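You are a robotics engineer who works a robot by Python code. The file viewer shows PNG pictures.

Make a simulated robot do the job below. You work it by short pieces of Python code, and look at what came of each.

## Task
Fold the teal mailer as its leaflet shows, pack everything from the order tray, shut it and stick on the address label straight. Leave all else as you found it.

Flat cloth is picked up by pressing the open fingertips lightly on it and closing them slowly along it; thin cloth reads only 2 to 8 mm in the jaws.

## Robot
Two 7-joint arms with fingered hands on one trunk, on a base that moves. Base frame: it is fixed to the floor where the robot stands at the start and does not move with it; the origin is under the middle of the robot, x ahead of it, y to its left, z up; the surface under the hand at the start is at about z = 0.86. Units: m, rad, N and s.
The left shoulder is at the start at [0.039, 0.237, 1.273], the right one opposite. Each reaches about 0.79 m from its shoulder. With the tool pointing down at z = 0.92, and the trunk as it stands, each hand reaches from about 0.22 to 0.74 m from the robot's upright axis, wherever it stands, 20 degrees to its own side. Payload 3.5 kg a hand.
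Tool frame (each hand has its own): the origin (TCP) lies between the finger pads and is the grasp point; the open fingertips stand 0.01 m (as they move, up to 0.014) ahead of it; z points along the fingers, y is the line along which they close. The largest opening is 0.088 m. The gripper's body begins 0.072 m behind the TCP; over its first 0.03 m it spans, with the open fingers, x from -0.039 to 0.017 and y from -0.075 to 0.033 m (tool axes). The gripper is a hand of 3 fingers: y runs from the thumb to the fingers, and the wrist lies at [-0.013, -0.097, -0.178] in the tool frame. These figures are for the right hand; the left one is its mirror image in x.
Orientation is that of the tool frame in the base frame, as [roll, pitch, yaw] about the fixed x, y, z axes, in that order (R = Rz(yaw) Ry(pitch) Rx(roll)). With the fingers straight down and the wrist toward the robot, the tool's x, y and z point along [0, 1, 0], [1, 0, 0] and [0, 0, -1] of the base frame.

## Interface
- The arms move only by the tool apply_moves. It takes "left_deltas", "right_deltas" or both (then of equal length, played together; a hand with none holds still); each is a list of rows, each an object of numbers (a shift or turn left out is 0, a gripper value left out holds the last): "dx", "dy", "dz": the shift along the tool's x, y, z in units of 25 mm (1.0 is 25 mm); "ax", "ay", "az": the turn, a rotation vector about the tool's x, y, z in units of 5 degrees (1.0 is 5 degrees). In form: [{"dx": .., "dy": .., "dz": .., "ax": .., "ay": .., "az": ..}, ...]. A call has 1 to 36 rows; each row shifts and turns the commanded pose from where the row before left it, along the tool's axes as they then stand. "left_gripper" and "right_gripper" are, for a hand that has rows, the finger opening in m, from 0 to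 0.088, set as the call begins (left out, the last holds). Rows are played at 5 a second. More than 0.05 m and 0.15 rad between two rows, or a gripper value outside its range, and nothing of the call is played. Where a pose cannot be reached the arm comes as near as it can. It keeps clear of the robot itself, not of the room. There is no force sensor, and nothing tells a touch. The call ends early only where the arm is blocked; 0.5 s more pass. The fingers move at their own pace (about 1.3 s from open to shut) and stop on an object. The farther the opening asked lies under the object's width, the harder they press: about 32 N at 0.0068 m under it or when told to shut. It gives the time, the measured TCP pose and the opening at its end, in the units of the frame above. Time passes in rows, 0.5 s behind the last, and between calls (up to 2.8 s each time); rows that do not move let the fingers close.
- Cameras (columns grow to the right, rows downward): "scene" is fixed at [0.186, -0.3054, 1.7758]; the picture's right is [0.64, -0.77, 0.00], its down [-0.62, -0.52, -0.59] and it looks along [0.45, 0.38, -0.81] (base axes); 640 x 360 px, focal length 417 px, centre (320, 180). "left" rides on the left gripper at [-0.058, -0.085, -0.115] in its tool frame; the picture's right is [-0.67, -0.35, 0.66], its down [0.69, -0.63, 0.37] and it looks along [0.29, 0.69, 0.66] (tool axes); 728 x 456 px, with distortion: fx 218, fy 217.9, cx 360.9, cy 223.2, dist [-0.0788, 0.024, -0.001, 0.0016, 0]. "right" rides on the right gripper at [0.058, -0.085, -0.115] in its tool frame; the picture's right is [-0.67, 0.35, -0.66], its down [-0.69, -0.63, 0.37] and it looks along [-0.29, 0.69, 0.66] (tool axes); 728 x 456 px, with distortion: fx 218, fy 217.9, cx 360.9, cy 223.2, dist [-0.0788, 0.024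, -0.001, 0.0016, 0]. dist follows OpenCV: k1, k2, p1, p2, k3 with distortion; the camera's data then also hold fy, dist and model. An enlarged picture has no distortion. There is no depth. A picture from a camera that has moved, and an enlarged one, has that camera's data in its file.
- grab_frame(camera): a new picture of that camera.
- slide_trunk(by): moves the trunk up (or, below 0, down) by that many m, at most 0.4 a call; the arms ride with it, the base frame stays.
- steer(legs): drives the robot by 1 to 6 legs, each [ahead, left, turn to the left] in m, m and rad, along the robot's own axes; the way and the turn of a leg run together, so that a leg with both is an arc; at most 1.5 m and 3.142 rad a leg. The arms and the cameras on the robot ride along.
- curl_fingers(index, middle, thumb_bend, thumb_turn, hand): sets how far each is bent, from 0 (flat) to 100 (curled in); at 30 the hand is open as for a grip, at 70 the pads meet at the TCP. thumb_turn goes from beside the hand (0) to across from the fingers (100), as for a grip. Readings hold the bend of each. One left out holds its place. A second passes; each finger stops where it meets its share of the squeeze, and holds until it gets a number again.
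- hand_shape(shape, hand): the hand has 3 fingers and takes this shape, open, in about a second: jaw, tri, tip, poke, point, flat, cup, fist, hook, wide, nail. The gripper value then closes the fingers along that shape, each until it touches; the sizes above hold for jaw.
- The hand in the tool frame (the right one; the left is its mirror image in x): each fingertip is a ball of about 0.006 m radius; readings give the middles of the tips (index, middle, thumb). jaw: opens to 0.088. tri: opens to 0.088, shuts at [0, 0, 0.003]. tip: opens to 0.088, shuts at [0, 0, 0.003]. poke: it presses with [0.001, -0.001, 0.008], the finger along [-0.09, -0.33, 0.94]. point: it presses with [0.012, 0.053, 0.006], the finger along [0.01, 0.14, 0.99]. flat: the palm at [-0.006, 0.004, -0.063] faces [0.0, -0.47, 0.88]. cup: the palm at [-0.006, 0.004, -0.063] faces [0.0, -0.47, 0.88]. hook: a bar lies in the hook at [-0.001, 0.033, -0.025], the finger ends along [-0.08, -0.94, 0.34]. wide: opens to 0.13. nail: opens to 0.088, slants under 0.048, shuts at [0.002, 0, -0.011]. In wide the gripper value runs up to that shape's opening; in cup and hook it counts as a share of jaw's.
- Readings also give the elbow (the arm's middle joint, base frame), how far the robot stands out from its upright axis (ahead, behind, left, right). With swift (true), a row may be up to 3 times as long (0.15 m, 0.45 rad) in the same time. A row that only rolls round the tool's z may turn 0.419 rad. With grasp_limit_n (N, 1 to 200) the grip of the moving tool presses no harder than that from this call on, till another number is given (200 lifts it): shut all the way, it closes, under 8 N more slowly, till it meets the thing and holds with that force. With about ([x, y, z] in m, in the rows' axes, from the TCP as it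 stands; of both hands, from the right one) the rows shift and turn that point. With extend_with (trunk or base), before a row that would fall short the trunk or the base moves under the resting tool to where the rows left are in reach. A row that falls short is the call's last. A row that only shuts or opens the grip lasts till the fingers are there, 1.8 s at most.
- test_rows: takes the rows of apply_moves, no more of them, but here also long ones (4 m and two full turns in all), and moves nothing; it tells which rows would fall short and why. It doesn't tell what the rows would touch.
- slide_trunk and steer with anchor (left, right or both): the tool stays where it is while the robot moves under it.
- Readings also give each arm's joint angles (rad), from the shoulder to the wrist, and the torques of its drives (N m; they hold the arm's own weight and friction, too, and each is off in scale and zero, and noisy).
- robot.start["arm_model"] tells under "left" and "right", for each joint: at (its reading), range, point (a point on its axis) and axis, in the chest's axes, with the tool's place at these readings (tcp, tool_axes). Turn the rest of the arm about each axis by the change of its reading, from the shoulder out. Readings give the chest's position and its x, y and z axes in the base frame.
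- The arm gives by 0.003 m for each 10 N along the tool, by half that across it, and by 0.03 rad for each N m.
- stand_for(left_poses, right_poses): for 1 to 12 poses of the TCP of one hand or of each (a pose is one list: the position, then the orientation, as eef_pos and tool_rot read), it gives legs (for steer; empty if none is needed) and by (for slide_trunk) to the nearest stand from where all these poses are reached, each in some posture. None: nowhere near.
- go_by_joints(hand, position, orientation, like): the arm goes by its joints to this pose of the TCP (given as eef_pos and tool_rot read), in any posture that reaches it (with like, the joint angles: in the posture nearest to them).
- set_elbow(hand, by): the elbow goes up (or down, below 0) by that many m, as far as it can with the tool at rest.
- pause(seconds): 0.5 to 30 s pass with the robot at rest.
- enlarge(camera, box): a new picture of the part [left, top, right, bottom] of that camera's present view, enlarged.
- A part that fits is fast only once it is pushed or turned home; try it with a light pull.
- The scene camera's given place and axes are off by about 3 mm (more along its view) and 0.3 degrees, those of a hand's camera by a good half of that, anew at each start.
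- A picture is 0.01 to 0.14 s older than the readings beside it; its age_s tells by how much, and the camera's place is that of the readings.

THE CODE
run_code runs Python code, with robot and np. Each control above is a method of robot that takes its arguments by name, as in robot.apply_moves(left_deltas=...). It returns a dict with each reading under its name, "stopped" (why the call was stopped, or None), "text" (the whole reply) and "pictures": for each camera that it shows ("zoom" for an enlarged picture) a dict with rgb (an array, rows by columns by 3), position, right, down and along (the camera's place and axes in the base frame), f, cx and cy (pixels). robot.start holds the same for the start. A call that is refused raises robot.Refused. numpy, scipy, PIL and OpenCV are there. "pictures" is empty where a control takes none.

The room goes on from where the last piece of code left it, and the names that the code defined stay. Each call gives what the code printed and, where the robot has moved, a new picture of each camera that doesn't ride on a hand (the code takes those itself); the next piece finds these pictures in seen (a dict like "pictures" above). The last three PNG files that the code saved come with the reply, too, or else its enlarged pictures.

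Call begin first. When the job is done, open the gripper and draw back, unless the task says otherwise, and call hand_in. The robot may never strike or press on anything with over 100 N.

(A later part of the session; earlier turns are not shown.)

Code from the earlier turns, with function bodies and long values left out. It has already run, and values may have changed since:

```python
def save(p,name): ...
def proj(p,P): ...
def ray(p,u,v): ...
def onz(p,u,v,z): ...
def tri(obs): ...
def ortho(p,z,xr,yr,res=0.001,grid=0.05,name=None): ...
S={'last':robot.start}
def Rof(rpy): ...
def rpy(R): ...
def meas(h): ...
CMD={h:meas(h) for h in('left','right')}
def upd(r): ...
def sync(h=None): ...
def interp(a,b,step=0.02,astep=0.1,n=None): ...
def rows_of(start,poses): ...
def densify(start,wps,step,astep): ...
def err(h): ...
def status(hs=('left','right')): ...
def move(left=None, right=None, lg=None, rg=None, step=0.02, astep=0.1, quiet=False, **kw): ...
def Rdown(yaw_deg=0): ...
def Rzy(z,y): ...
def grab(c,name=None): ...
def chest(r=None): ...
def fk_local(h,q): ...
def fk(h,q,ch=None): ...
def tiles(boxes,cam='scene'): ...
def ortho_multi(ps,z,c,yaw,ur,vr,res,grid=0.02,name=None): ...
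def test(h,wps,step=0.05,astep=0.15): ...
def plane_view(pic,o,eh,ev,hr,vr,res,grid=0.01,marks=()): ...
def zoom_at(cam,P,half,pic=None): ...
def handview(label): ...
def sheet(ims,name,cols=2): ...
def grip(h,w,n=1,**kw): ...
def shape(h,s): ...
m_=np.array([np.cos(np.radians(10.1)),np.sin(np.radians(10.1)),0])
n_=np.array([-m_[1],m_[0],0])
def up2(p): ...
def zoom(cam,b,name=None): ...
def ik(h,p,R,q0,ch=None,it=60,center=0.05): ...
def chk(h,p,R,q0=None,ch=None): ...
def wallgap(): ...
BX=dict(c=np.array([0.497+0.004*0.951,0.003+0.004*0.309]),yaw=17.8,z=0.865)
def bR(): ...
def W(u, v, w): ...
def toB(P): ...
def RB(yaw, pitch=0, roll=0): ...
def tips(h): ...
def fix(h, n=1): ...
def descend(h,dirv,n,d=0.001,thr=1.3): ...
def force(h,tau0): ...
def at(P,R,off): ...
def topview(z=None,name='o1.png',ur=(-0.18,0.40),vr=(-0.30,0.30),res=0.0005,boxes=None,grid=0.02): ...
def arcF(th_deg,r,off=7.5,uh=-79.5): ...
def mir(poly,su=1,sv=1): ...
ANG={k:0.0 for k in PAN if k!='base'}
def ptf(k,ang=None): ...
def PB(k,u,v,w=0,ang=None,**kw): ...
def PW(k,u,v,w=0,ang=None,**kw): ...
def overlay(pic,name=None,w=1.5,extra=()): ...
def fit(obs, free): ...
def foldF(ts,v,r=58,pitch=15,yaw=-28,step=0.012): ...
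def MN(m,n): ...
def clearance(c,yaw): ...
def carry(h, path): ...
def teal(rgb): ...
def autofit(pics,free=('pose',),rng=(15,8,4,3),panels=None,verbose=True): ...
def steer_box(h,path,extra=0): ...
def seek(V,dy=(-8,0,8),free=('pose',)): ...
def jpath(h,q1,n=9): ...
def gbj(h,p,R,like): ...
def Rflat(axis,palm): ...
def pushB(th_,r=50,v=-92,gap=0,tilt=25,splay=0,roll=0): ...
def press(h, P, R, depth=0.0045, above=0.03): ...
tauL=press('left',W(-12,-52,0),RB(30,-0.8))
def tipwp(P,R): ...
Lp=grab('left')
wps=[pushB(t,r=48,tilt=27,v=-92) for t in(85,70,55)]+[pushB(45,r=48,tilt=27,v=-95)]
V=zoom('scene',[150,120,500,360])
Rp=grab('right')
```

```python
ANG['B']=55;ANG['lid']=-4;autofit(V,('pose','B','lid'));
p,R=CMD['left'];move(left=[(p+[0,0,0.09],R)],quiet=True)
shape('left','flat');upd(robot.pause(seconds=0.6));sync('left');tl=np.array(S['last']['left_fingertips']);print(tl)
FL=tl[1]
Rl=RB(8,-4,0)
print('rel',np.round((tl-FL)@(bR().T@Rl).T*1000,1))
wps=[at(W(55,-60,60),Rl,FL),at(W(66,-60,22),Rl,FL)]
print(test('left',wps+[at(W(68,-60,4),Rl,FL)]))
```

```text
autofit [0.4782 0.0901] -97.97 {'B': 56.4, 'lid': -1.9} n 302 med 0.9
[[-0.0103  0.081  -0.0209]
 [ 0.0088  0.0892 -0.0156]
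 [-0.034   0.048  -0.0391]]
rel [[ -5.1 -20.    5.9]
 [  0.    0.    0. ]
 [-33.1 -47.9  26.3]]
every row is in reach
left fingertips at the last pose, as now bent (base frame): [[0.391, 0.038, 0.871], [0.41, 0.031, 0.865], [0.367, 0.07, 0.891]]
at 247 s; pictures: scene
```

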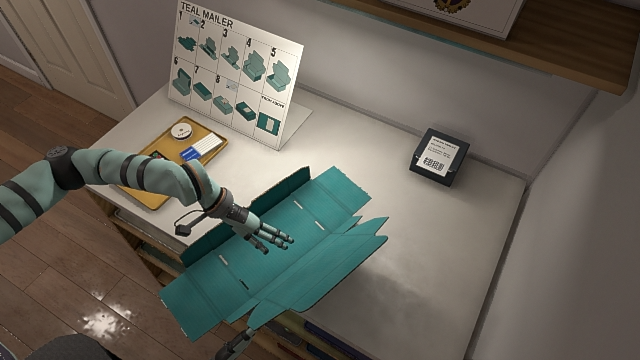

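```python
Rl=RB(21,-4,0)
move(left=[at(W(52,-60,60),Rl,FL),at(W(66,-60,20),Rl,FL)]);fix('left')
tauL=np.array(S['last']['left_joint torques'])
move(left=[at(W(67,-60,3),Rl,FL)],step=0.005);print(force('left',tauL),np.round(toB(tips('left')),1))
wps=[pushB(48,r=49,tilt=27,v=-75)]+[pushB(t,r=49,tilt=27,v=-70) for t in(60,75,90,100)]
print(test('right',wps+[pushB(122,r=49,tilt=27,v=-70)]))
move(right=wps,step=0.008,astep=0.06)
print(force('left',tauL),np.round(toB(tips('left')),1),np.round(toB(tips('right')),1))
V=zoom('scene',[150,120,500,360]);ANG['B']=100;ANG['lid']=0;overlay(V,'z0.png');Lp=grab('left');overlay(Lp,'l.png');
```

```text
left pos [0.3821 0.1195 0.8724] err mm [ 1.3  0.7 -0.8] deg [-0.   0.3  0.3] w 0.0809 q [ 1.28  0.64 -1.05  1.61  1.73 -1.28  0.15] t 248.9
left pos [0.3794 0.1178 0.8563] err mm [-1.2  0.   0.1] deg [-0.1 -0.2 -0.1] w 0.0809 q [ 1.25  0.62 -1.06  1.59  1.69 -1.25  0.12] t 251.3
[ 1.6115 -0.6283  3.1565] [[  66.8  -82.1    9.2]
 [  67.8  -59.9    4.5]
 [  45.6 -115.6   29.5]]
every row is in reach
right fingertips at the last pose, as now bent (base frame): [[0.395, 0.05, 0.923], [0.402, 0.041, 0.905], [0.359, 0.062, 0.945]]
right pos [0.3257 0.0765 0.9104] err mm [-0.4 -0.5 -1.7] deg [ 0.1  0.4 -0.4] w 0.0 q [-0.04  0.07 -0.34  2.23  0.39 -0.66  1.4 ] t 255.8
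[1.3168 1.5369 6.11  ] [[  65.4  -81.    10.4]
 [  66.   -61.3    4.8]
 [  46.2 -114.9   30.8]] [[  77.4  -78.4   64.9]
 [  78.7  -70.1   46.3]
 [  80.  -115.5   89.1]]
at 256 s; pictures: scene, z0.png, l.png
```

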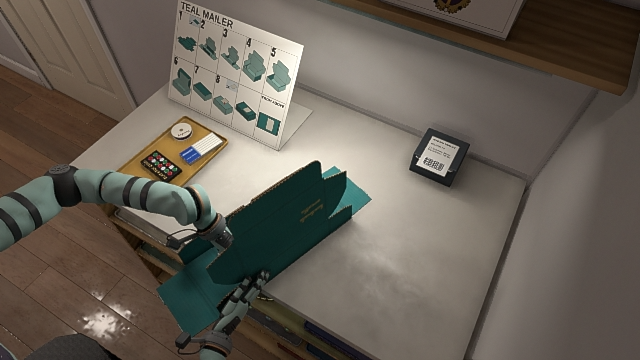

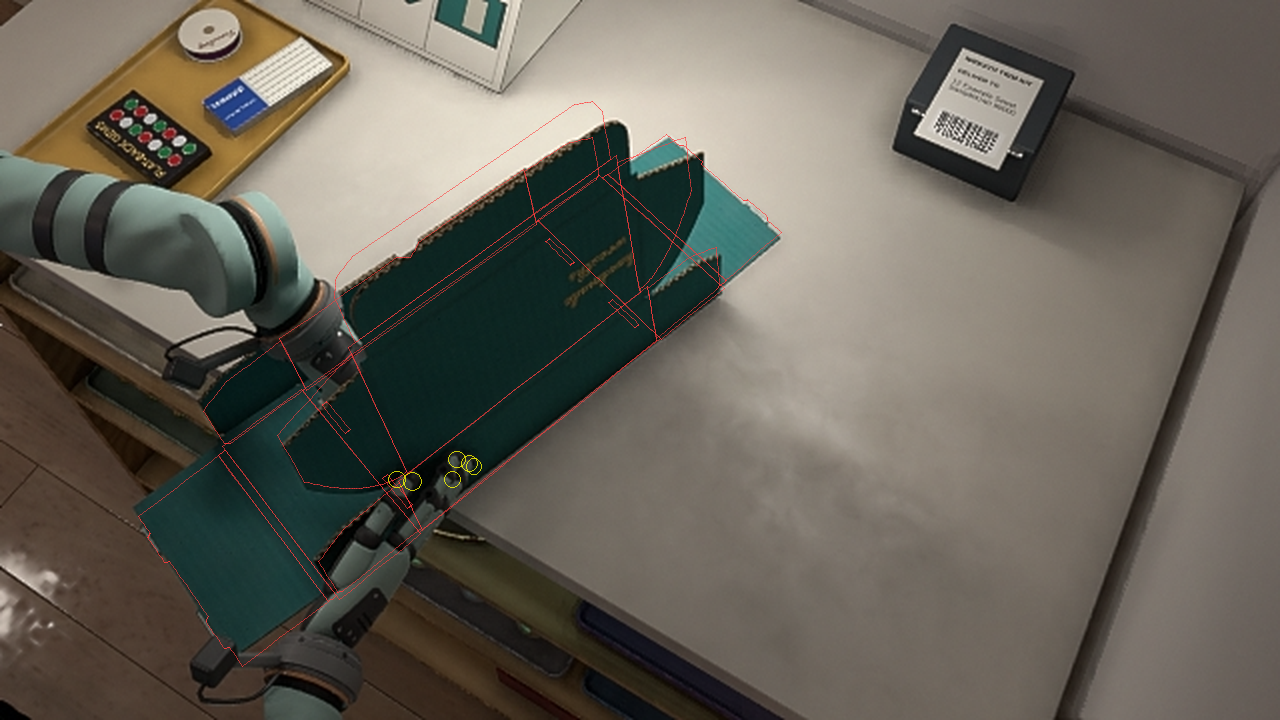

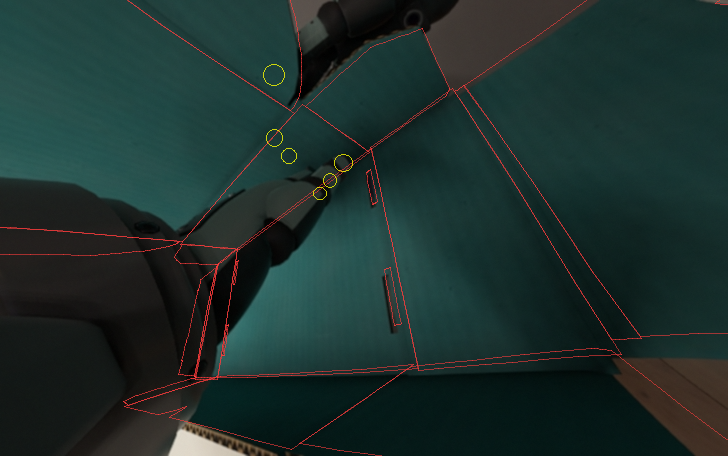

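```python
move(left=[(CMD['left'][0]+[0,0,-0.0015],None)],quiet=True)
wps=[pushB(t,r=50,tilt=27,v=-70) for t in(112,120,127)]
move(right=wps,step=0.006,astep=0.05)
print(force('left',tauL),np.round(toB(tips('left')),1),np.round(toB(tips('right')),1))
V=zoom('scene',[150,120,500,360]);ANG['B']=125;overlay(V,'z0.png');Rp=grab('right');overlay(Rp,'r.png');
```

```text
right pos [0.3299 0.0947 0.8878] err mm [ 1.2 -0.4  0.7] deg [ 0.1 -0.2 -0.6] w 0.0808 q [ 0.17  0.22 -0.54  2.27  0.13 -1.16  1.7 ] t 259.2
[3.0262 4.0549 3.8587] [[  66.2  -81.8    7.7]
 [  68.6  -60.1    3.3]
 [  46.1 -115.    28.5]] [[  49.3  -77.8   64. ]
 [  58.4  -68.    44.4]
 [  38.7 -115.1   83.6]]
at 259 s; pictures: scene, z0.png, r.png
```

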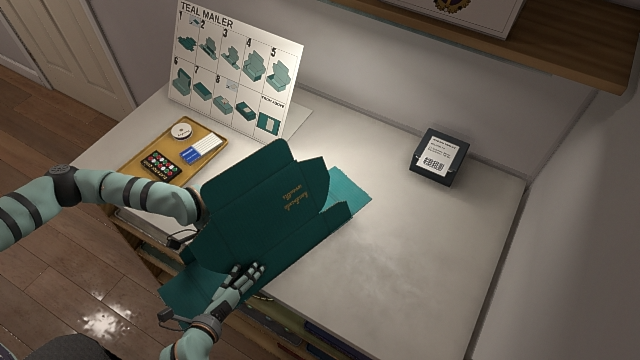

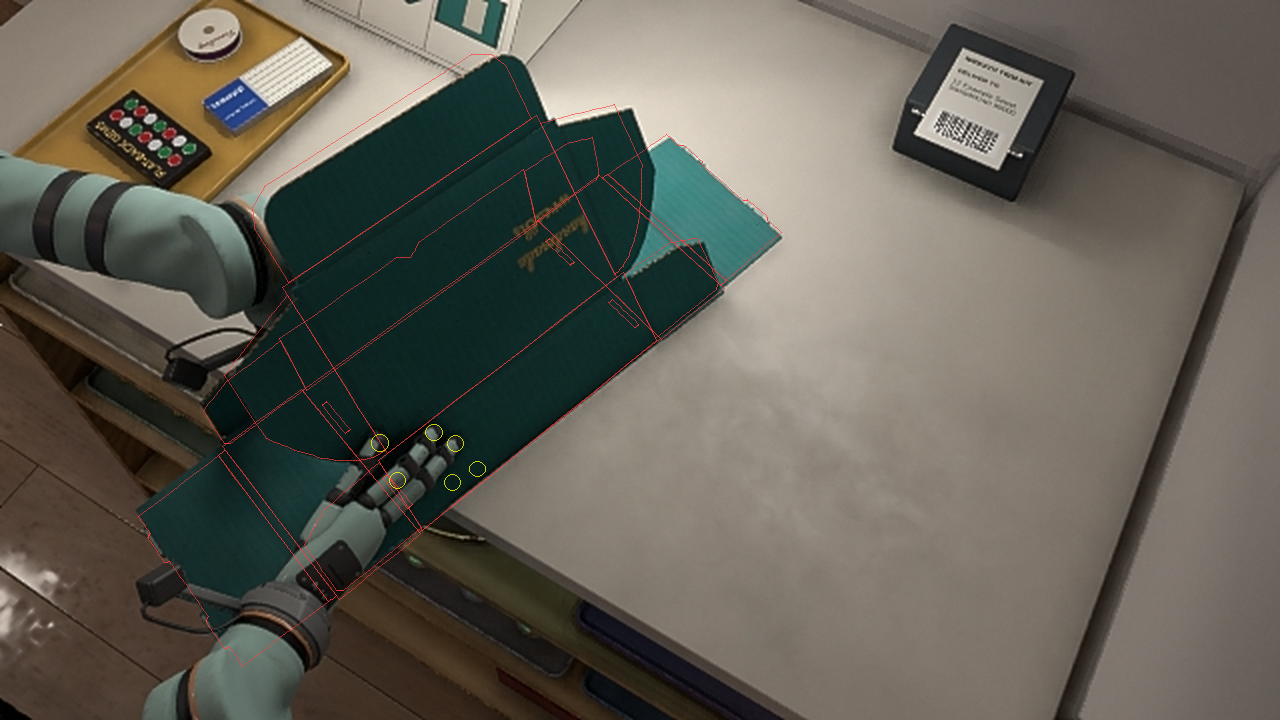

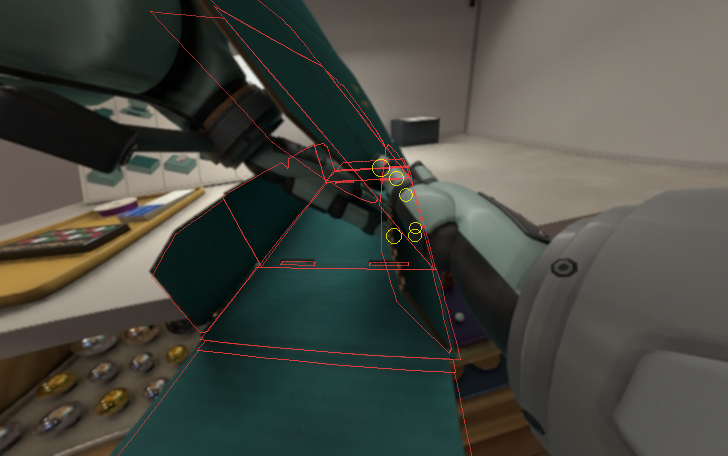

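```python
move(right=[pushB(t,r=50,tilt=27,v=-72) for t in(115,100,85,70)],step=0.008,astep=0.06)
V=zoom('scene',[150,120,500,360]);ANG['B']=80;autofit(V,('pose','B','lid'));overlay(V,'z0.png')
move(left=[at(W(55,-60,25),Rl,FL),at(W(20,-60,100),Rl,FL),at(W(-110,-58,110),Rl,FL),at(W(-112,-58,30),Rl,FL)]);fix('left')
tauL=np.array(S['last']['left_joint torques'])
move(left=[at(W(-100,-58,10),Rl,FL),at(W(-89,-58,9),Rl,FL)],step=0.006);print(force('left',tauL),np.round(toB(tips('left')),1))
Lp=grab('left');overlay(Lp,'l.png');
```

```text
right pos [0.3226 0.0487 0.9276] err mm [ 2.8  2.3 -1.3] deg [-0.   0.3  0.1] w 0.0808 q [-0.06  0.23 -0.38  2.1   0.2  -0.05  1.82] t 263.5
autofit [0.4778 0.0906] -98.91 {'B': 130.9, 'lid': -9.3} n 244 med 0.48
left pos [0.4077 0.2958 0.8819] err mm [-1.3 -0.2 -1.3] deg [ 0.  -0.1 -0.1] w 0.0 q [ 1.1   1.   -0.87  1.62  2.03 -1.36 -0.26] t 267.6
left pos [0.4082 0.2706 0.8644] err mm [ 2.8 -2.7  2.2] deg [ 0.1 -0.  -0.1] w 0.0 q [ 1.09  0.93 -0.9   1.6   1.96 -1.32 -0.23] t 269.6
[ 0.6906 -0.2478 -0.7793] [[ -87.4  -75.1   17.4]
 [ -87.2  -54.9   11.7]
 [-107.4 -109.4   37.5]]
at 270 s; pictures: scene, z0.png, l.png
```

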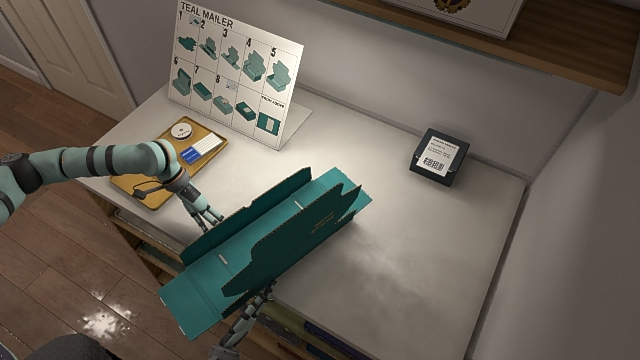

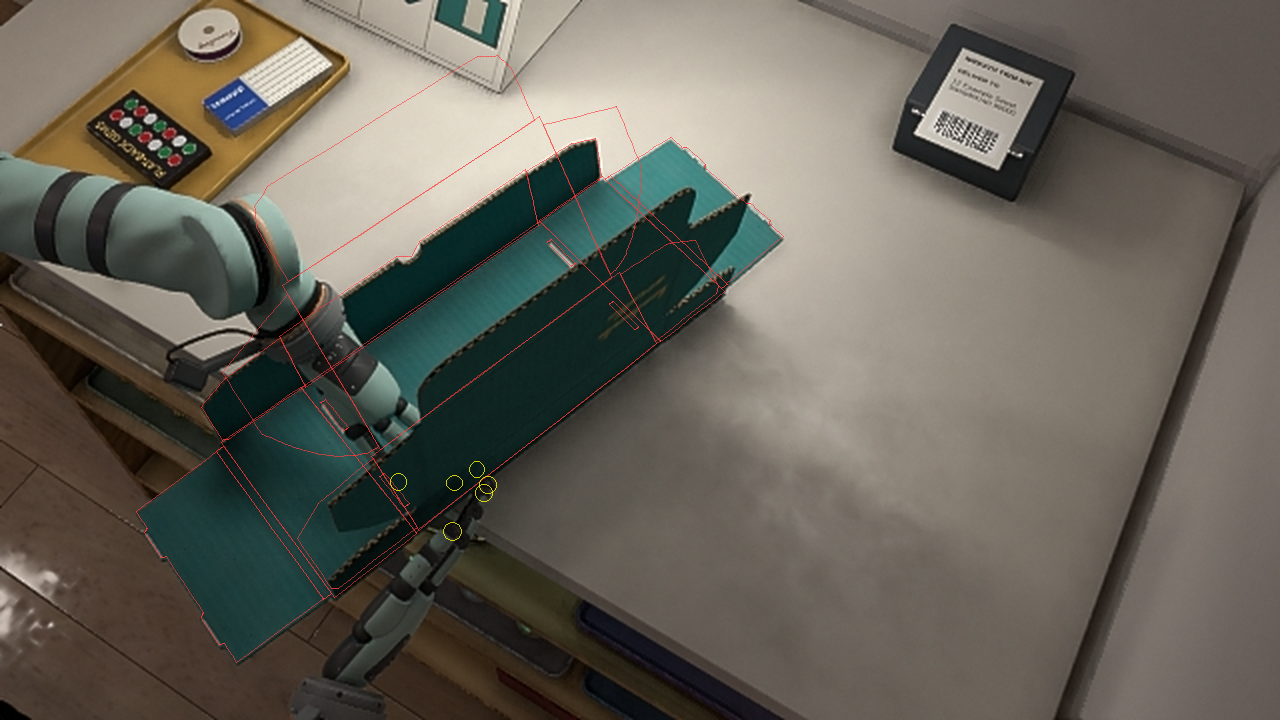

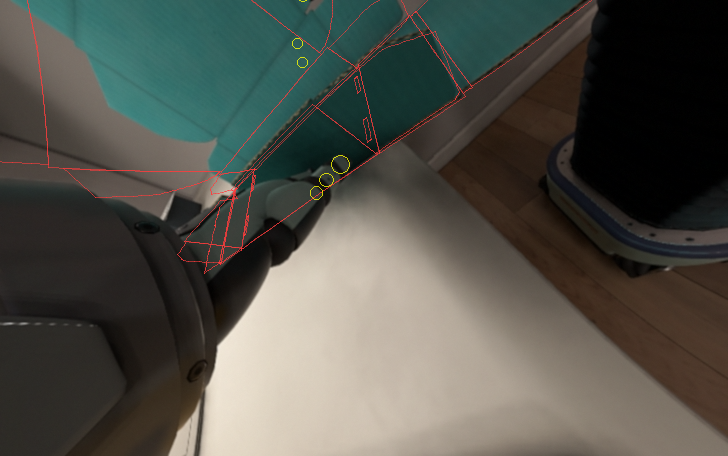

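```python
ANG['B']=80;ANG['lid']=0
fit([(V,750,194,'dL',(275,175,0)),(V,733,268,'eBL',(133,194,0)),(V,328,506,'dR',(275,-175,0)),(V,329,586,'eBR',(133,-194,0))],['B','lid'])
move(left=[at(W(-89.5,-56,5.5),Rl,FL)],step=0.006,quiet=True)
wps=[pushB(t,r=51,tilt=27,v=-68) for t in(78,90,105,120,130,138,144)]
print(test('right',wps))
move(right=wps,step=0.007,astep=0.05)
print(force('left',tauL),np.round(toB(tips('left')),1),np.round(toB(tips('right')),1))
V=zoom('scene',[150,90,500,360]);ANG['B']=142;overlay(V,'z0.png');Rp=grab('right');overlay(Rp,'r.png');
```

```text
fit [0.4778 0.0906] -98.91 {'B': np.float64(78.6), 'lid': np.float64(4.5)} res mm [1.2 2.  1.2 2.7]
every row is in reach
right fingertips at the last pose, as now bent (base frame): [[0.399, 0.075, 0.909], [0.406, 0.06, 0.896], [0.365, 0.095, 0.93]]
right pos [0.3328 0.103  0.8694] err mm [1.7 0.1 1.3] deg [-0.2 -0.6 -0.4] w 0.0 q [ 0.31  0.23 -0.66  2.23  0.11 -1.5   1.75] t 276.6
[ 1.0861  2.9505 -0.4262] [[ -91.3  -74.6   12. ]
 [ -91.   -55.     7.1]
 [-110.4 -109.2   33.7]] [[  29.6  -73.9   51.1]
 [  43.6  -66.9   37.7]
 [  13.7 -113.    69.6]]
at 277 s; pictures: scene, z0.png, r.png
```

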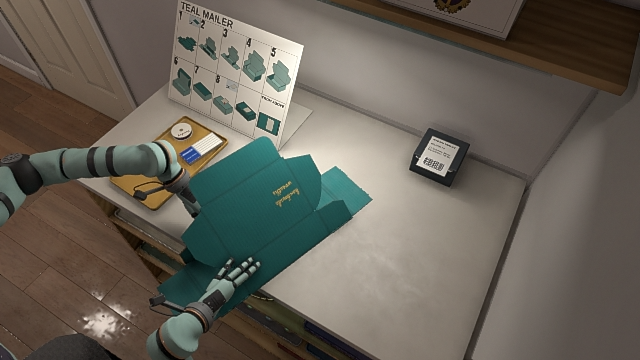

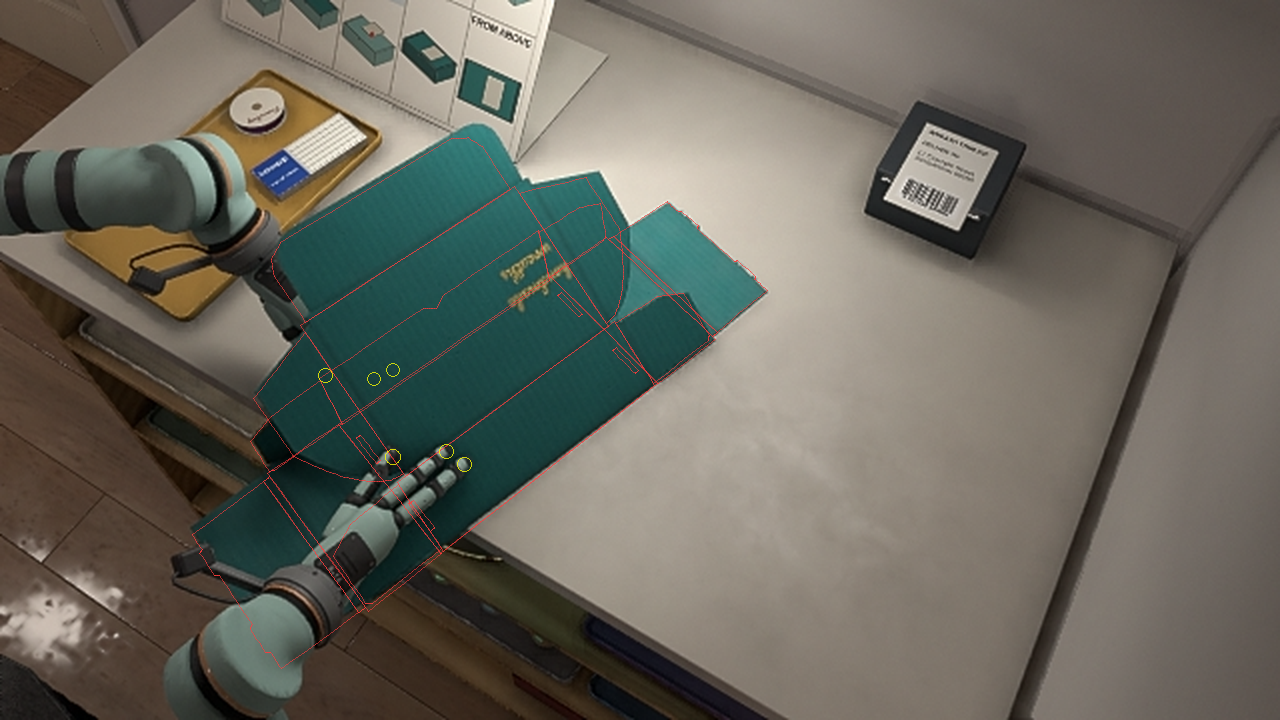

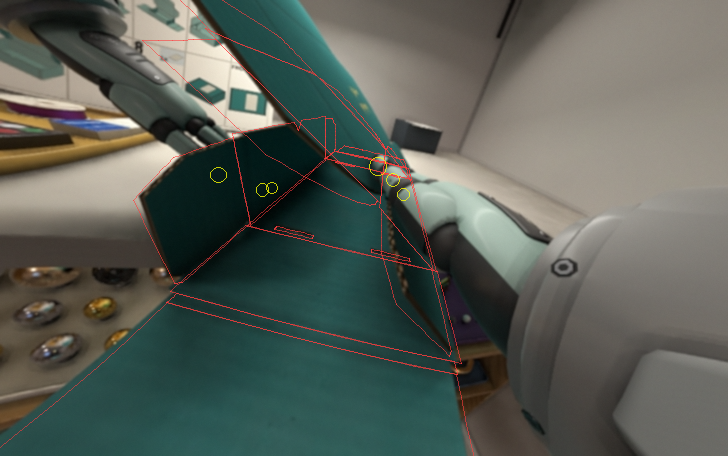

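```python
move(right=[pushB(t,r=51,tilt=27,v=-70) for t in(135,120,105,90,75)],step=0.007,astep=0.05)
V=zoom('scene',[150,120,500,360]);ANG['B']=90;ANG['lid']=3;autofit(V);overlay(V,'z0.png');Rp=grab('right');overlay(Rp,'r.png');
```

```text
right pos [0.3226 0.0556 0.9282] err mm [ 1.1  1.  -0.2] deg [-0.3  0.6  0.4] w 0.0 q [-0.05  0.24 -0.4   2.14 -0.   -0.16  2.01] t 283.4
autofit [0.4776 0.0912] -101.64 {} n 247 med 0.69
at 283 s; pictures: scene, z0.png, r.png
```

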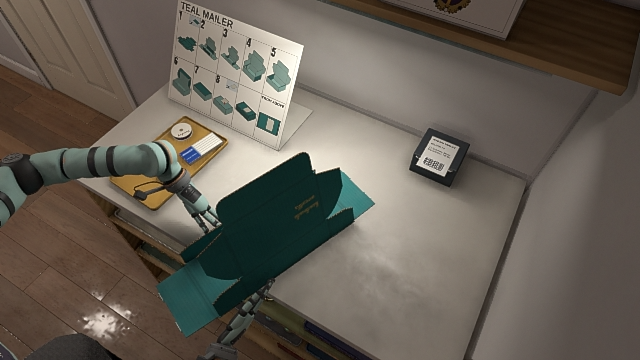

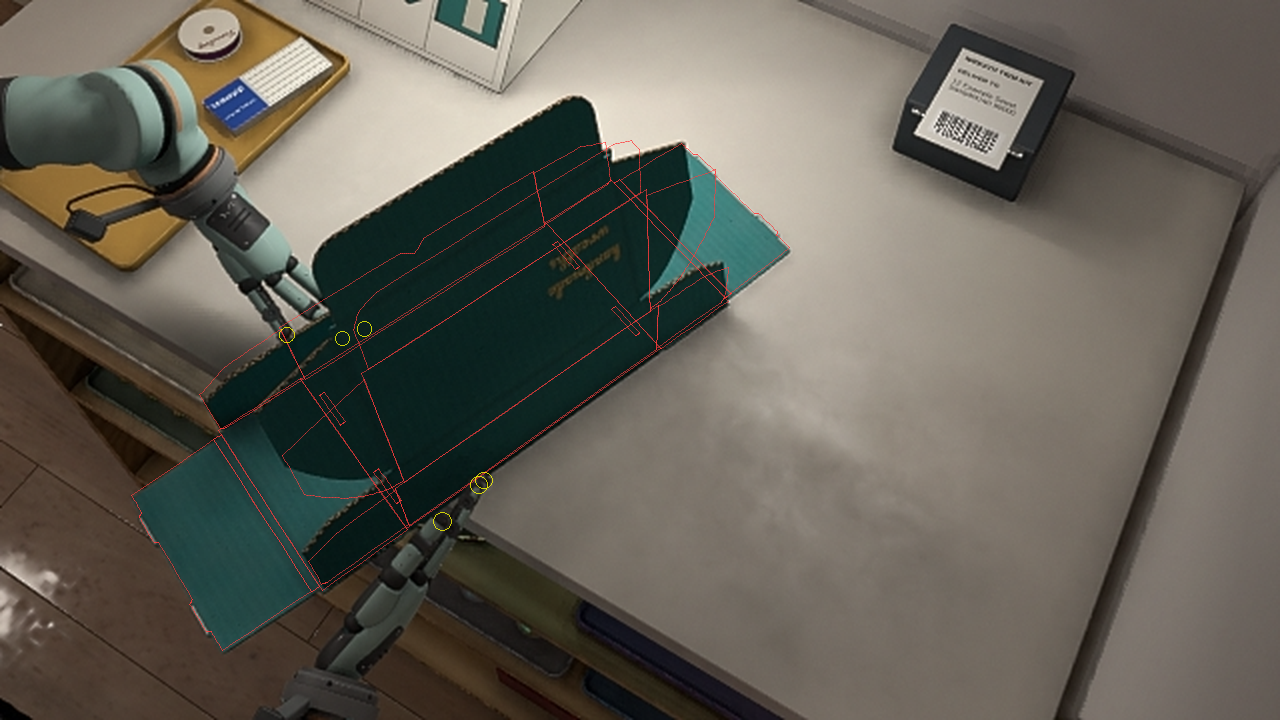

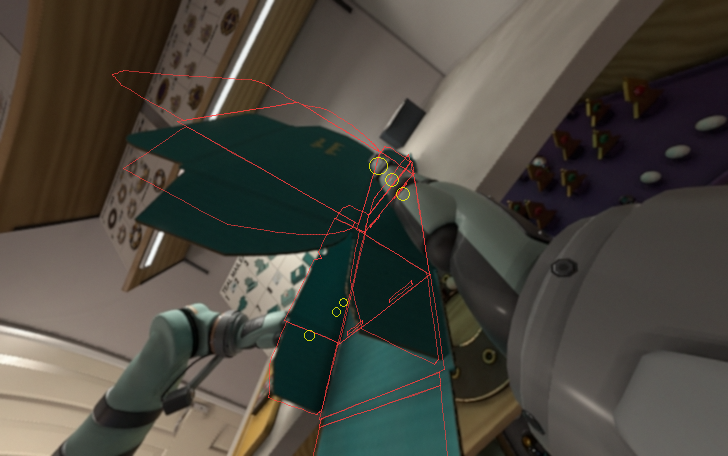

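```python
ANG['B']=94;ANG['lid']=8
fit([(V,684,143,'dL',(275,175,0)),(V,723,263,'eBL',(133,194,0)),(V,257,413,'dR',(275,-175,0)),(V,303,552,'eBR',(133,-194,0)),(V,204,400,'eFR',(-133,-194,0))],['B','lid','eBR','F'])
bs=[pushB(85,r=35,tilt=27,v=-66,gap=10,splay=10,roll=-10),pushB(90,r=10,tilt=27,v=-62,gap=6,splay=18,roll=-15),pushB(90,r=10,tilt=27,v=-62,gap=0.5,splay=18,roll=-15)]
print(test('right',bs))
p,R=bs[-1];print(np.round(toB(p+np.array(S['last']['right_fingertips'])@R.T),1),toB(p+R@np.array([-0.013,-0.097,-0.178])))
```

```text
fit [0.4776 0.0912] -101.64 {'B': np.float64(98.4), 'lid': np.float64(7.4), 'eBR': np.float64(1.8), 'F': np.float64(89.8)} res mm [0.9 0.7 2.  0.6 0.6]
every row is in reach
right fingertips at the last pose, as now bent (base frame): [[0.396, 0.023, 0.89], [0.401, 0.02, 0.87], [0.365, 0.029, 0.922]]
[[ 84.4 -66.1  29.6]
 [ 87.1 -61.2   8.5]
 [ 85.2 -99.3  60.3]] [ 180.5785 -280.9408   70.7441]
at 283 s; pictures: scene
```

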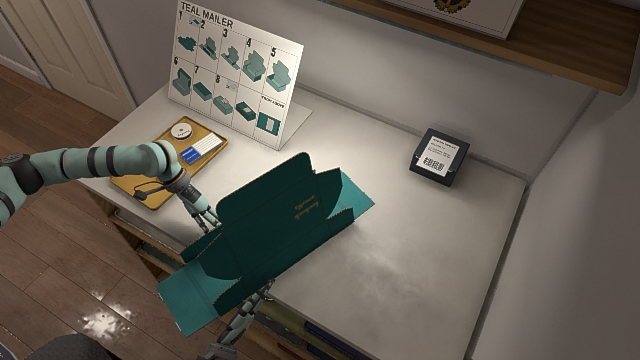

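```python
wps=[pushB(72,r=55,tilt=27,v=-110,gap=15),tipwp([0.36,-0.17,1.0],Rflat([0.9,0.3,-0.2],[-0.3,1,-0.4])),([0.36,-0.24,1.04],Rdown(20))]
print(test('right',wps))
move(right=wps);print(wallgap())
move(left=[at(W(-110,-56,25),Rl,FL),at(W(-115,-50,130),Rl,FL)],quiet=True)
shape('left','jaw');grip('left',0.045);sync('left')
V=zoom('scene',[150,120,500,360]);autofit(V);overlay(V,'z0.png');Lp=grab('left');overlay(Lp,'l.png');
```

```text
every row is in reach
right fingertips at the last pose, as now bent (base frame): [[0.435, -0.201, 1.06], [0.449, -0.216, 1.055], [0.396, -0.19, 1.079]]
right pos [ 0.3614 -0.2401  1.0403] err mm [ 1.4 -0.1  0.3] deg [ 0.2  0.2 -0.1] w 0.0 q [-0.75  2.02  0.94  1.87  2.1  -0.93  0.39] t 289.7
0.04620412184518542
autofit [0.4778 0.0907] -101.48 {} n 253 med 0.59
at 294 s; pictures: scene, z0.png, l.png
```

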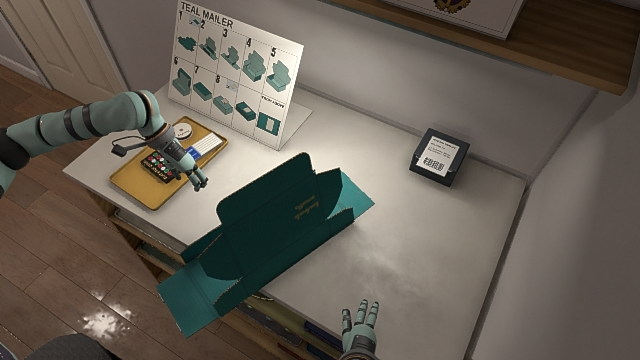

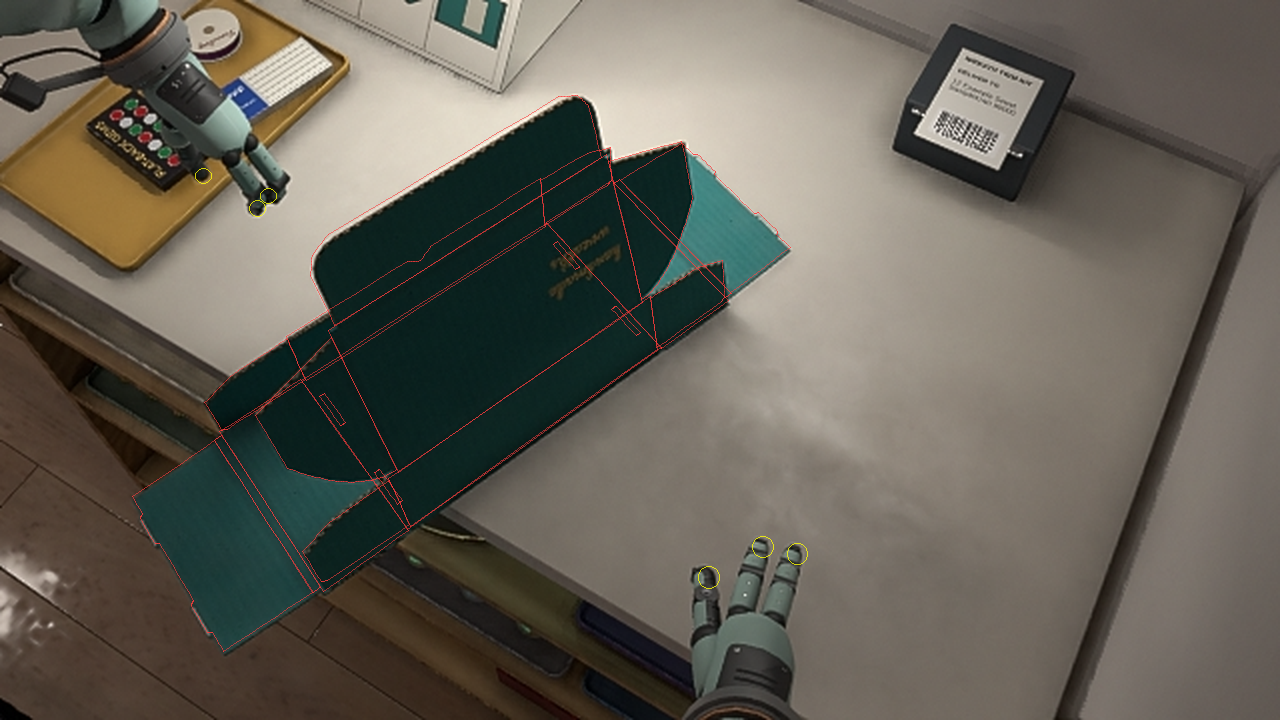

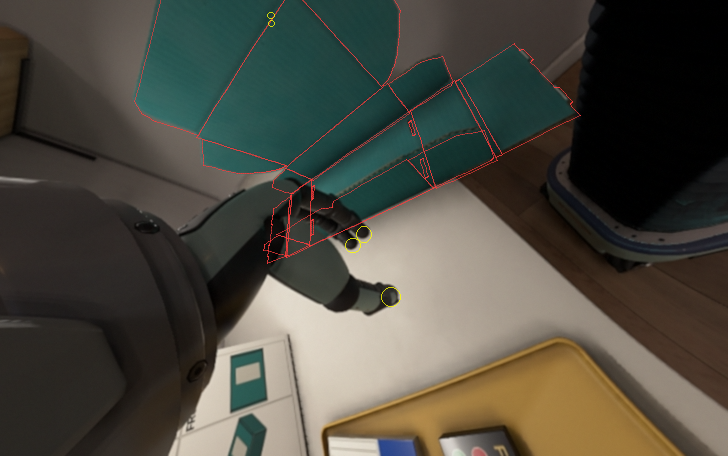

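```python
Rl=RB(0,0);P=PW('F',-79-30,-38,0)
wps=[(P+[0,0,0.075],Rl)]
print(test('left',wps+[(P,Rl)]))
move(left=wps);fix('left');move(left=[(P,Rl)],step=0.012)
grip('left',0.0,grasp_limit_n=22)
ok=steer_box('left',[(MN(0.47,0.005),-80),(MN(0.46,0.005),-55)])
V=zoom('scene',[150,120,500,360]);seek(V);overlay(V,'z0.png');print(clearance(BX['c'],BX['yaw']),BX['c']@m_[:2],BX['c']@n_[:2])
```

```text
every row is in reach
left fingertips at the last pose, as now bent (base frame): [[0.445, 0.151, 0.892], [0.459, 0.148, 0.892], [0.461, 0.205, 0.892]]
left pos [0.4568 0.177  0.97  ] err mm [0.5 1.2 2.5] deg [ 0.1 -0.2  0.3] w 0.0446 q [ 1.46  0.61 -0.87  1.09  2.36 -1.74 -0.51] t 296.5
left pos [0.454  0.176  0.8929] err mm [-2.3  0.2  0.4] deg [ 0.  -0.  -0.2] w 0.0446 q [ 1.33  0.55 -0.87  1.05  2.24 -1.65 -0.64] t 299.1
left pos [0.3737 0.13   0.8946] err mm [-1.8  1.4  2.1] deg [-0.1  0.3 -0.3] w 0.0001 q [ 1.25  0.74 -1.06  1.85  1.43 -1.24  0.72] t 305.0
autofit [0.4463 0.0824] -63.09 {} n 192 med 0.64
{'leaf': 0.038, 'disp': 0.243, 'tray': 0.15, 'wall': 0.354, 'mmin': 0.171} 0.45388993319924625 0.002886670445158783
at 305 s; pictures: scene, z0.png
```

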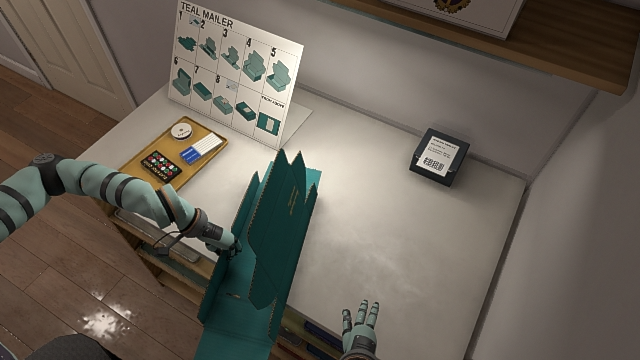

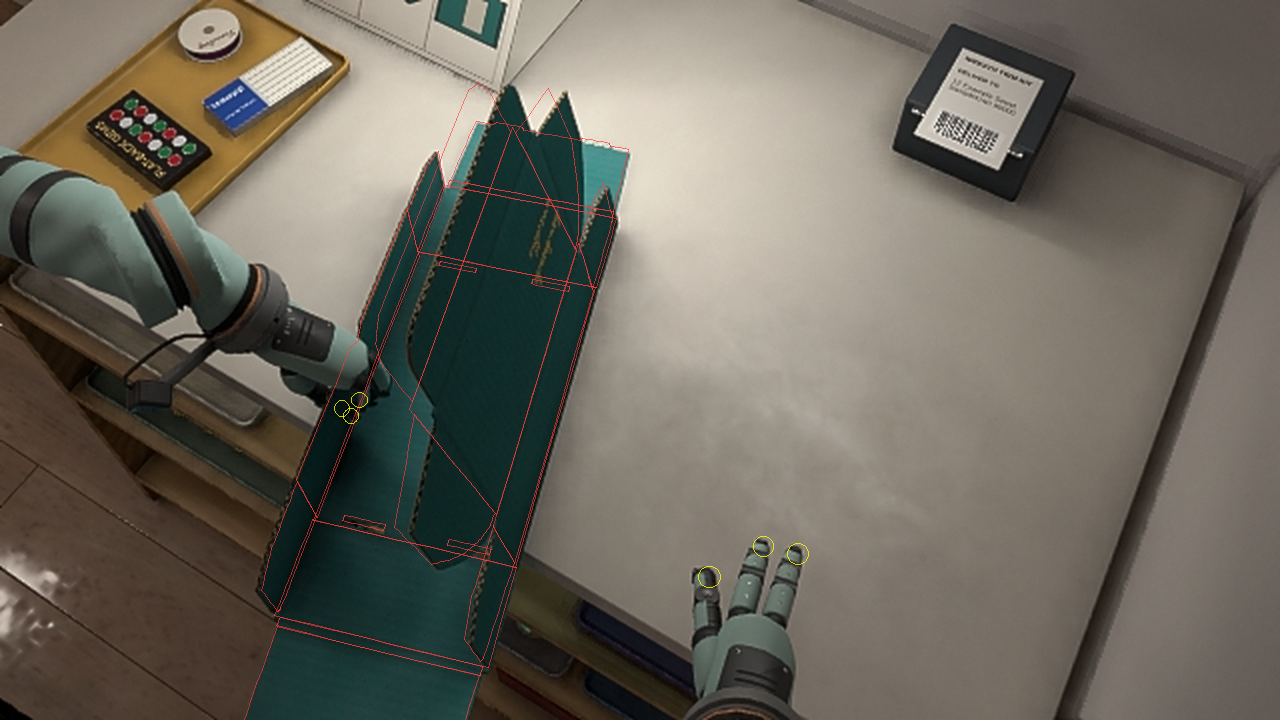

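```python
path=[(MN(0.445,0.0),-35),(MN(0.43,0.0),-10),(MN(0.418,0.0),8)]
for c_,y_ in path: print(clearance(c_,y_))
ok=steer_box('left',path[:2])
V=zoom('scene',[150,120,500,360]);seek(V);print(clearance(BX['c'],BX['yaw']),BX['c']@m_[:2],BX['c']@n_[:2])
if ok and abs(BX['yaw']+10)<12: ok=steer_box('left',path[2:])
V=zoom('scene',[150,120,500,360]);seek(V);overlay(V,'z0.png');print(clearance(BX['c'],BX['yaw']),BX['c']@m_[:2],BX['c']@n_[:2])
```

```text
{'leaf': 0.047, 'disp': 0.353, 'tray': 0.064, 'wall': 0.256, 'mmin': 0.2}
{'leaf': 0.144, 'disp': 0.394, 'tray': 0.034, 'wall': 0.219, 'mmin': 0.268}
{'leaf': 0.231, 'disp': 0.37, 'tray': 0.04, 'wall': 0.222, 'mmin': 0.331}
left pos [0.3414 0.0467 0.8938] err mm [-2.5  0.2  1.3] deg [-0.1  0.2 -0. ] w 0.0001 q [ 1.44  0.33 -1.24  1.78  1.37 -2.08  2.31] t 309.2
autofit [0.4343 0.067 ] -14.71 {} n 167 med 0.84
{'leaf': 0.116, 'disp': 0.382, 'tray': 0.046, 'wall': 0.211, 'mmin': 0.258} 0.4392995234822858 -0.010154953617349395
left pos [0.3349 0.0203 0.8921] err mm [-1.2  0.9 -0.4] deg [ 0.2  0.2 -0.1] w 0.0001 q [ 1.59  0.15 -1.32  1.56  1.67 -2.33  2.86] t 311.3
autofit [0.4064 0.0736] 6.45 {} n 129 med 0.49
{'leaf': 0.23, 'disp': 0.38, 'tray': 0.04, 'wall': 0.222, 'mmin': 0.321} 0.41300570986066115 0.001227246125919745
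at 311 s; pictures: scene, z0.png
```

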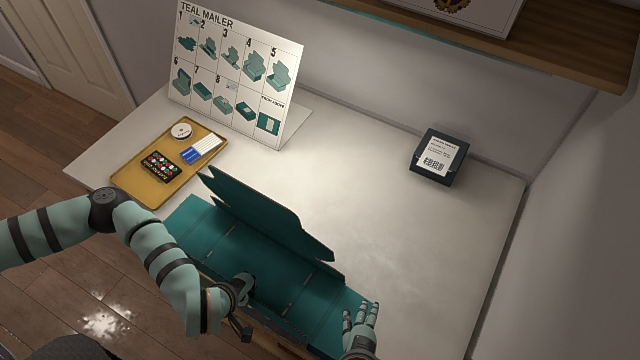

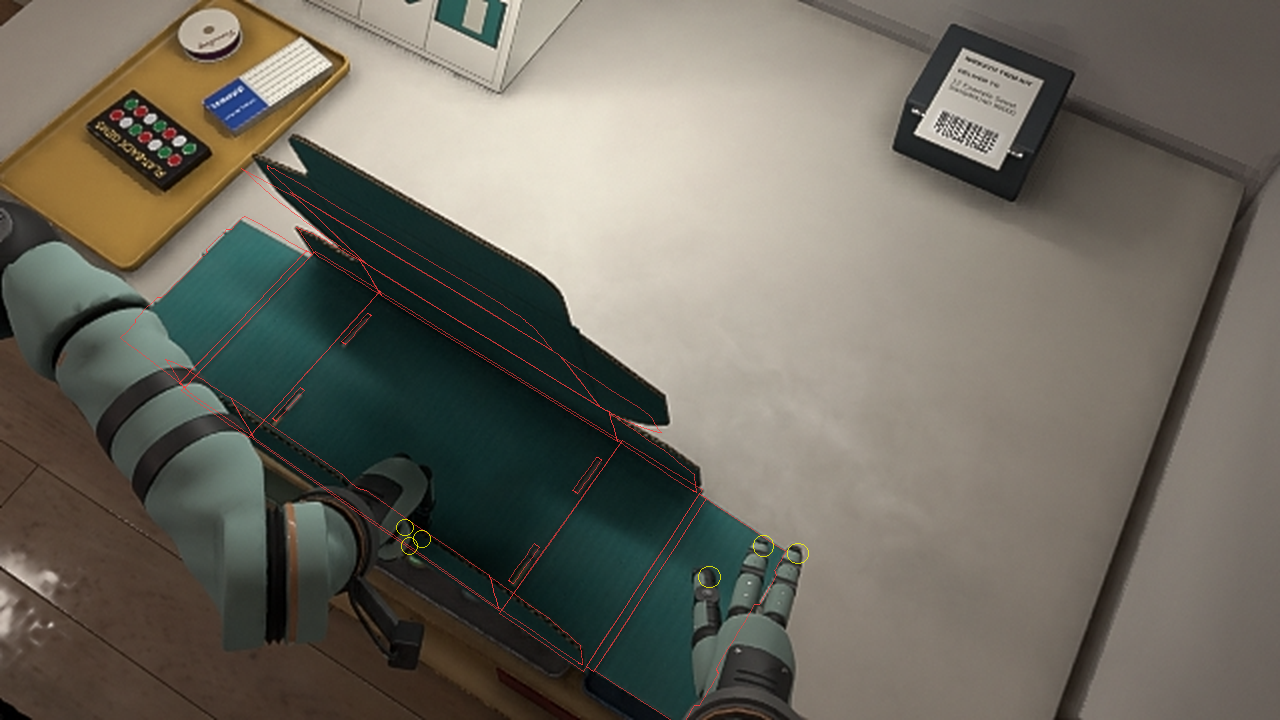

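```python
grip('left',0.04)
p,R=CMD['left']
move(left=[(p+[0,0,0.075],R),([0.27,0.25,1.0],Rdown(-25))],right=[([0.30,-0.23,1.0],Rdown(25))])
r=upd(robot.slide_trunk(by=0.09));sync()
r=upd(robot.steer(legs=[[0.115,0.02,0.10]]));sync();print(r['robot x, y, heading'],wallgap(),r['chest position']);status()
c,C=chest();print('right shoulder n',(c+C@np.array([0.05,-0.24,0]))@n_)
r=upd(robot.curl_fingers(hand='right',index=18,middle=100,thumb_bend=100,thumb_turn=100));upd(robot.pause(seconds=0.7));print(S['last']['right_fingertips'],S['last']['right_bend'])
V=zoom('scene',[130,140,420,360]);autofit(V);overlay(V,'z0.png');Rp=grab('right');overlay(Rp,'r.png');Lp=grab('left');overlay(Lp,'l.png');
```

```text
left pos [0.2688 0.2514 0.9992] err mm [-1.2  1.4 -0.8] deg [-0.2  0.  -0.1] w 0.0381 q [ 1.14  1.11 -0.65  2.51  1.73 -1.9   1.68] t 316.8
right pos [ 0.3021 -0.2286  0.9996] err mm [ 2.1  1.4 -0.4] deg [0.  0.4 0.1] w 0.0 q [-0.76  1.83  0.92  2.12  1.96 -0.92  0.4 ] t 316.8
[-0.0107, 0.1488, 0.105] 0.07131977441963251 [-0.0147, 0.1503, 1.2236]
left pos [0.365  0.3159 1.0899] err mm [0. 0. 0.] deg [0. 0. 0.] w 0.0381 q [ 1.33  1.23 -1.02  2.42  1.58 -1.54  1.57] t 320.2
right pos [ 0.45   -0.1568  1.0882] err mm [0. 0. 0.] deg [0. 0. 0.] w 0.0 q [-0.33  2.09  0.25  2.04  2.1  -0.65  0.21] t 320.2
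right shoulder n -0.09245743670762753
[[0.0072, 0.0633, -0.0052], [-0.0087, -0.0123, -0.0054], [0.0254, 0.0309, -0.0337]] [19.0, 77.0, 100.0, 39.0]
autofit [0.4056 0.0729] 7.14 {} n 188 med 0.72
at 322 s; pictures: scene, z0.png, r.png, l.png
```

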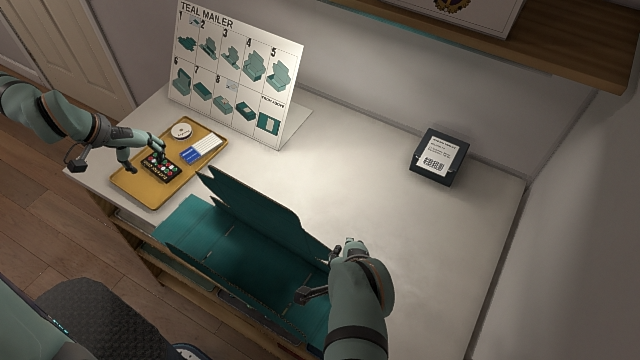

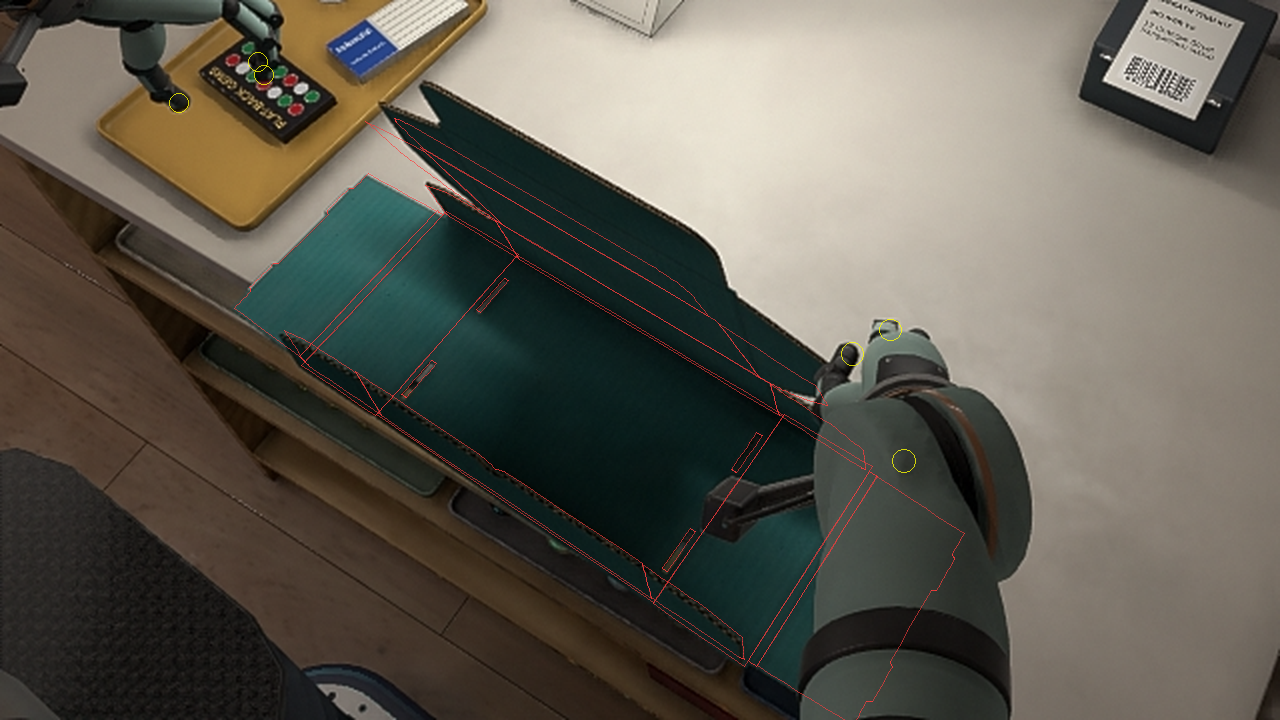

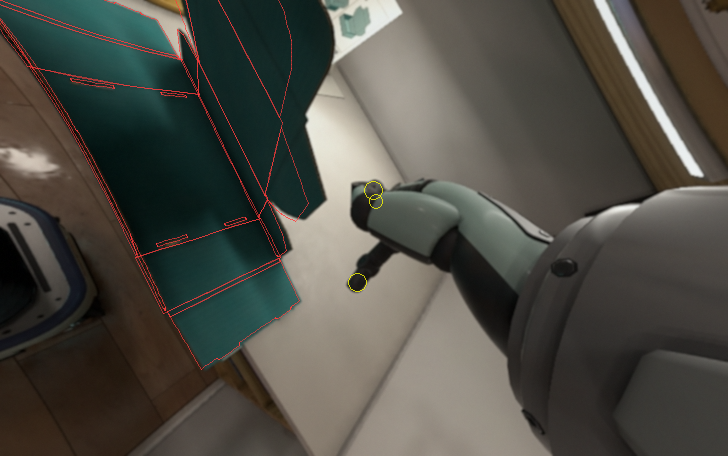

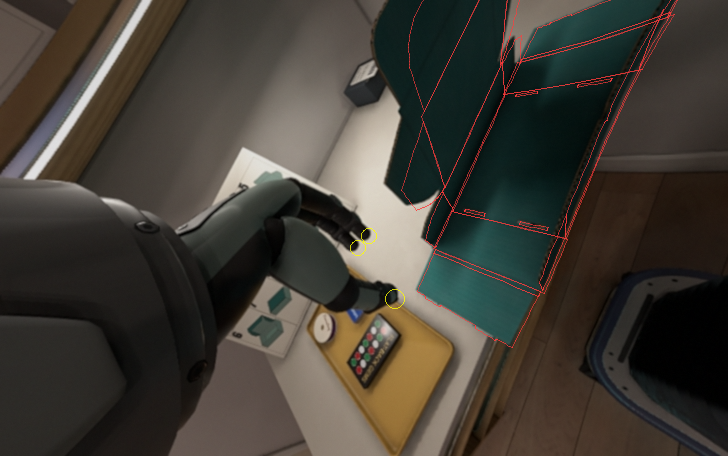

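```python
ANG['B']=95;ANG['lid']=2;ANG['eBR']=0
fit([(V,380,102,'dL',(275,175,0)),(V,427,183,'eBL',(133,194,0)),(V,281,331,'eFL',(-133,194,0)),(V,743,639,'eFR',(-133,-194,0))],['B','lid','F'])
move(right=[([0.41,-0.21,1.09],None)],quiet=True)
shape('right','point');upd(robot.pause(seconds=0.7));print(S['last']['right_fingertips'],S['last']['right_bend'])
upd(robot.curl_fingers(hand='right',index=8));upd(robot.pause(seconds=0.7));print(S['last']['right_fingertips'],S['last']['right_bend'])
upd(robot.curl_fingers(hand='right',thumb_turn=100));upd(robot.pause(seconds=0.7));print(S['last']['right_fingertips'],S['last']['right_bend'])
zoom('right',[290,130,520,340],'z0.png');
```

```text
fit [0.4056 0.0729] 7.14 {'B': np.float64(98.1), 'lid': np.float64(1.4), 'F': np.float64(90.3)} res mm [0.5 0.4 2.  1.1]
[[0.0118, 0.0521, -0.001], [-0.0083, -0.0067, -0.0483], [0.0152, 0.0257, -0.0215]] [29.0, 100.0, 98.0, 87.0]
[[0.009, 0.0739, -0.0134], [-0.0083, -0.0067, -0.0483], [0.0152, 0.0257, -0.0215]] [7.0, 100.0, 98.0, 87.0]
[[0.009, 0.0739, -0.0134], [-0.0083, -0.0067, -0.0483], [0.0094, 0.0256, -0.0222]] [7.0, 100.0, 99.0, 94.0]
at 329 s; pictures: scene, z0.png
```

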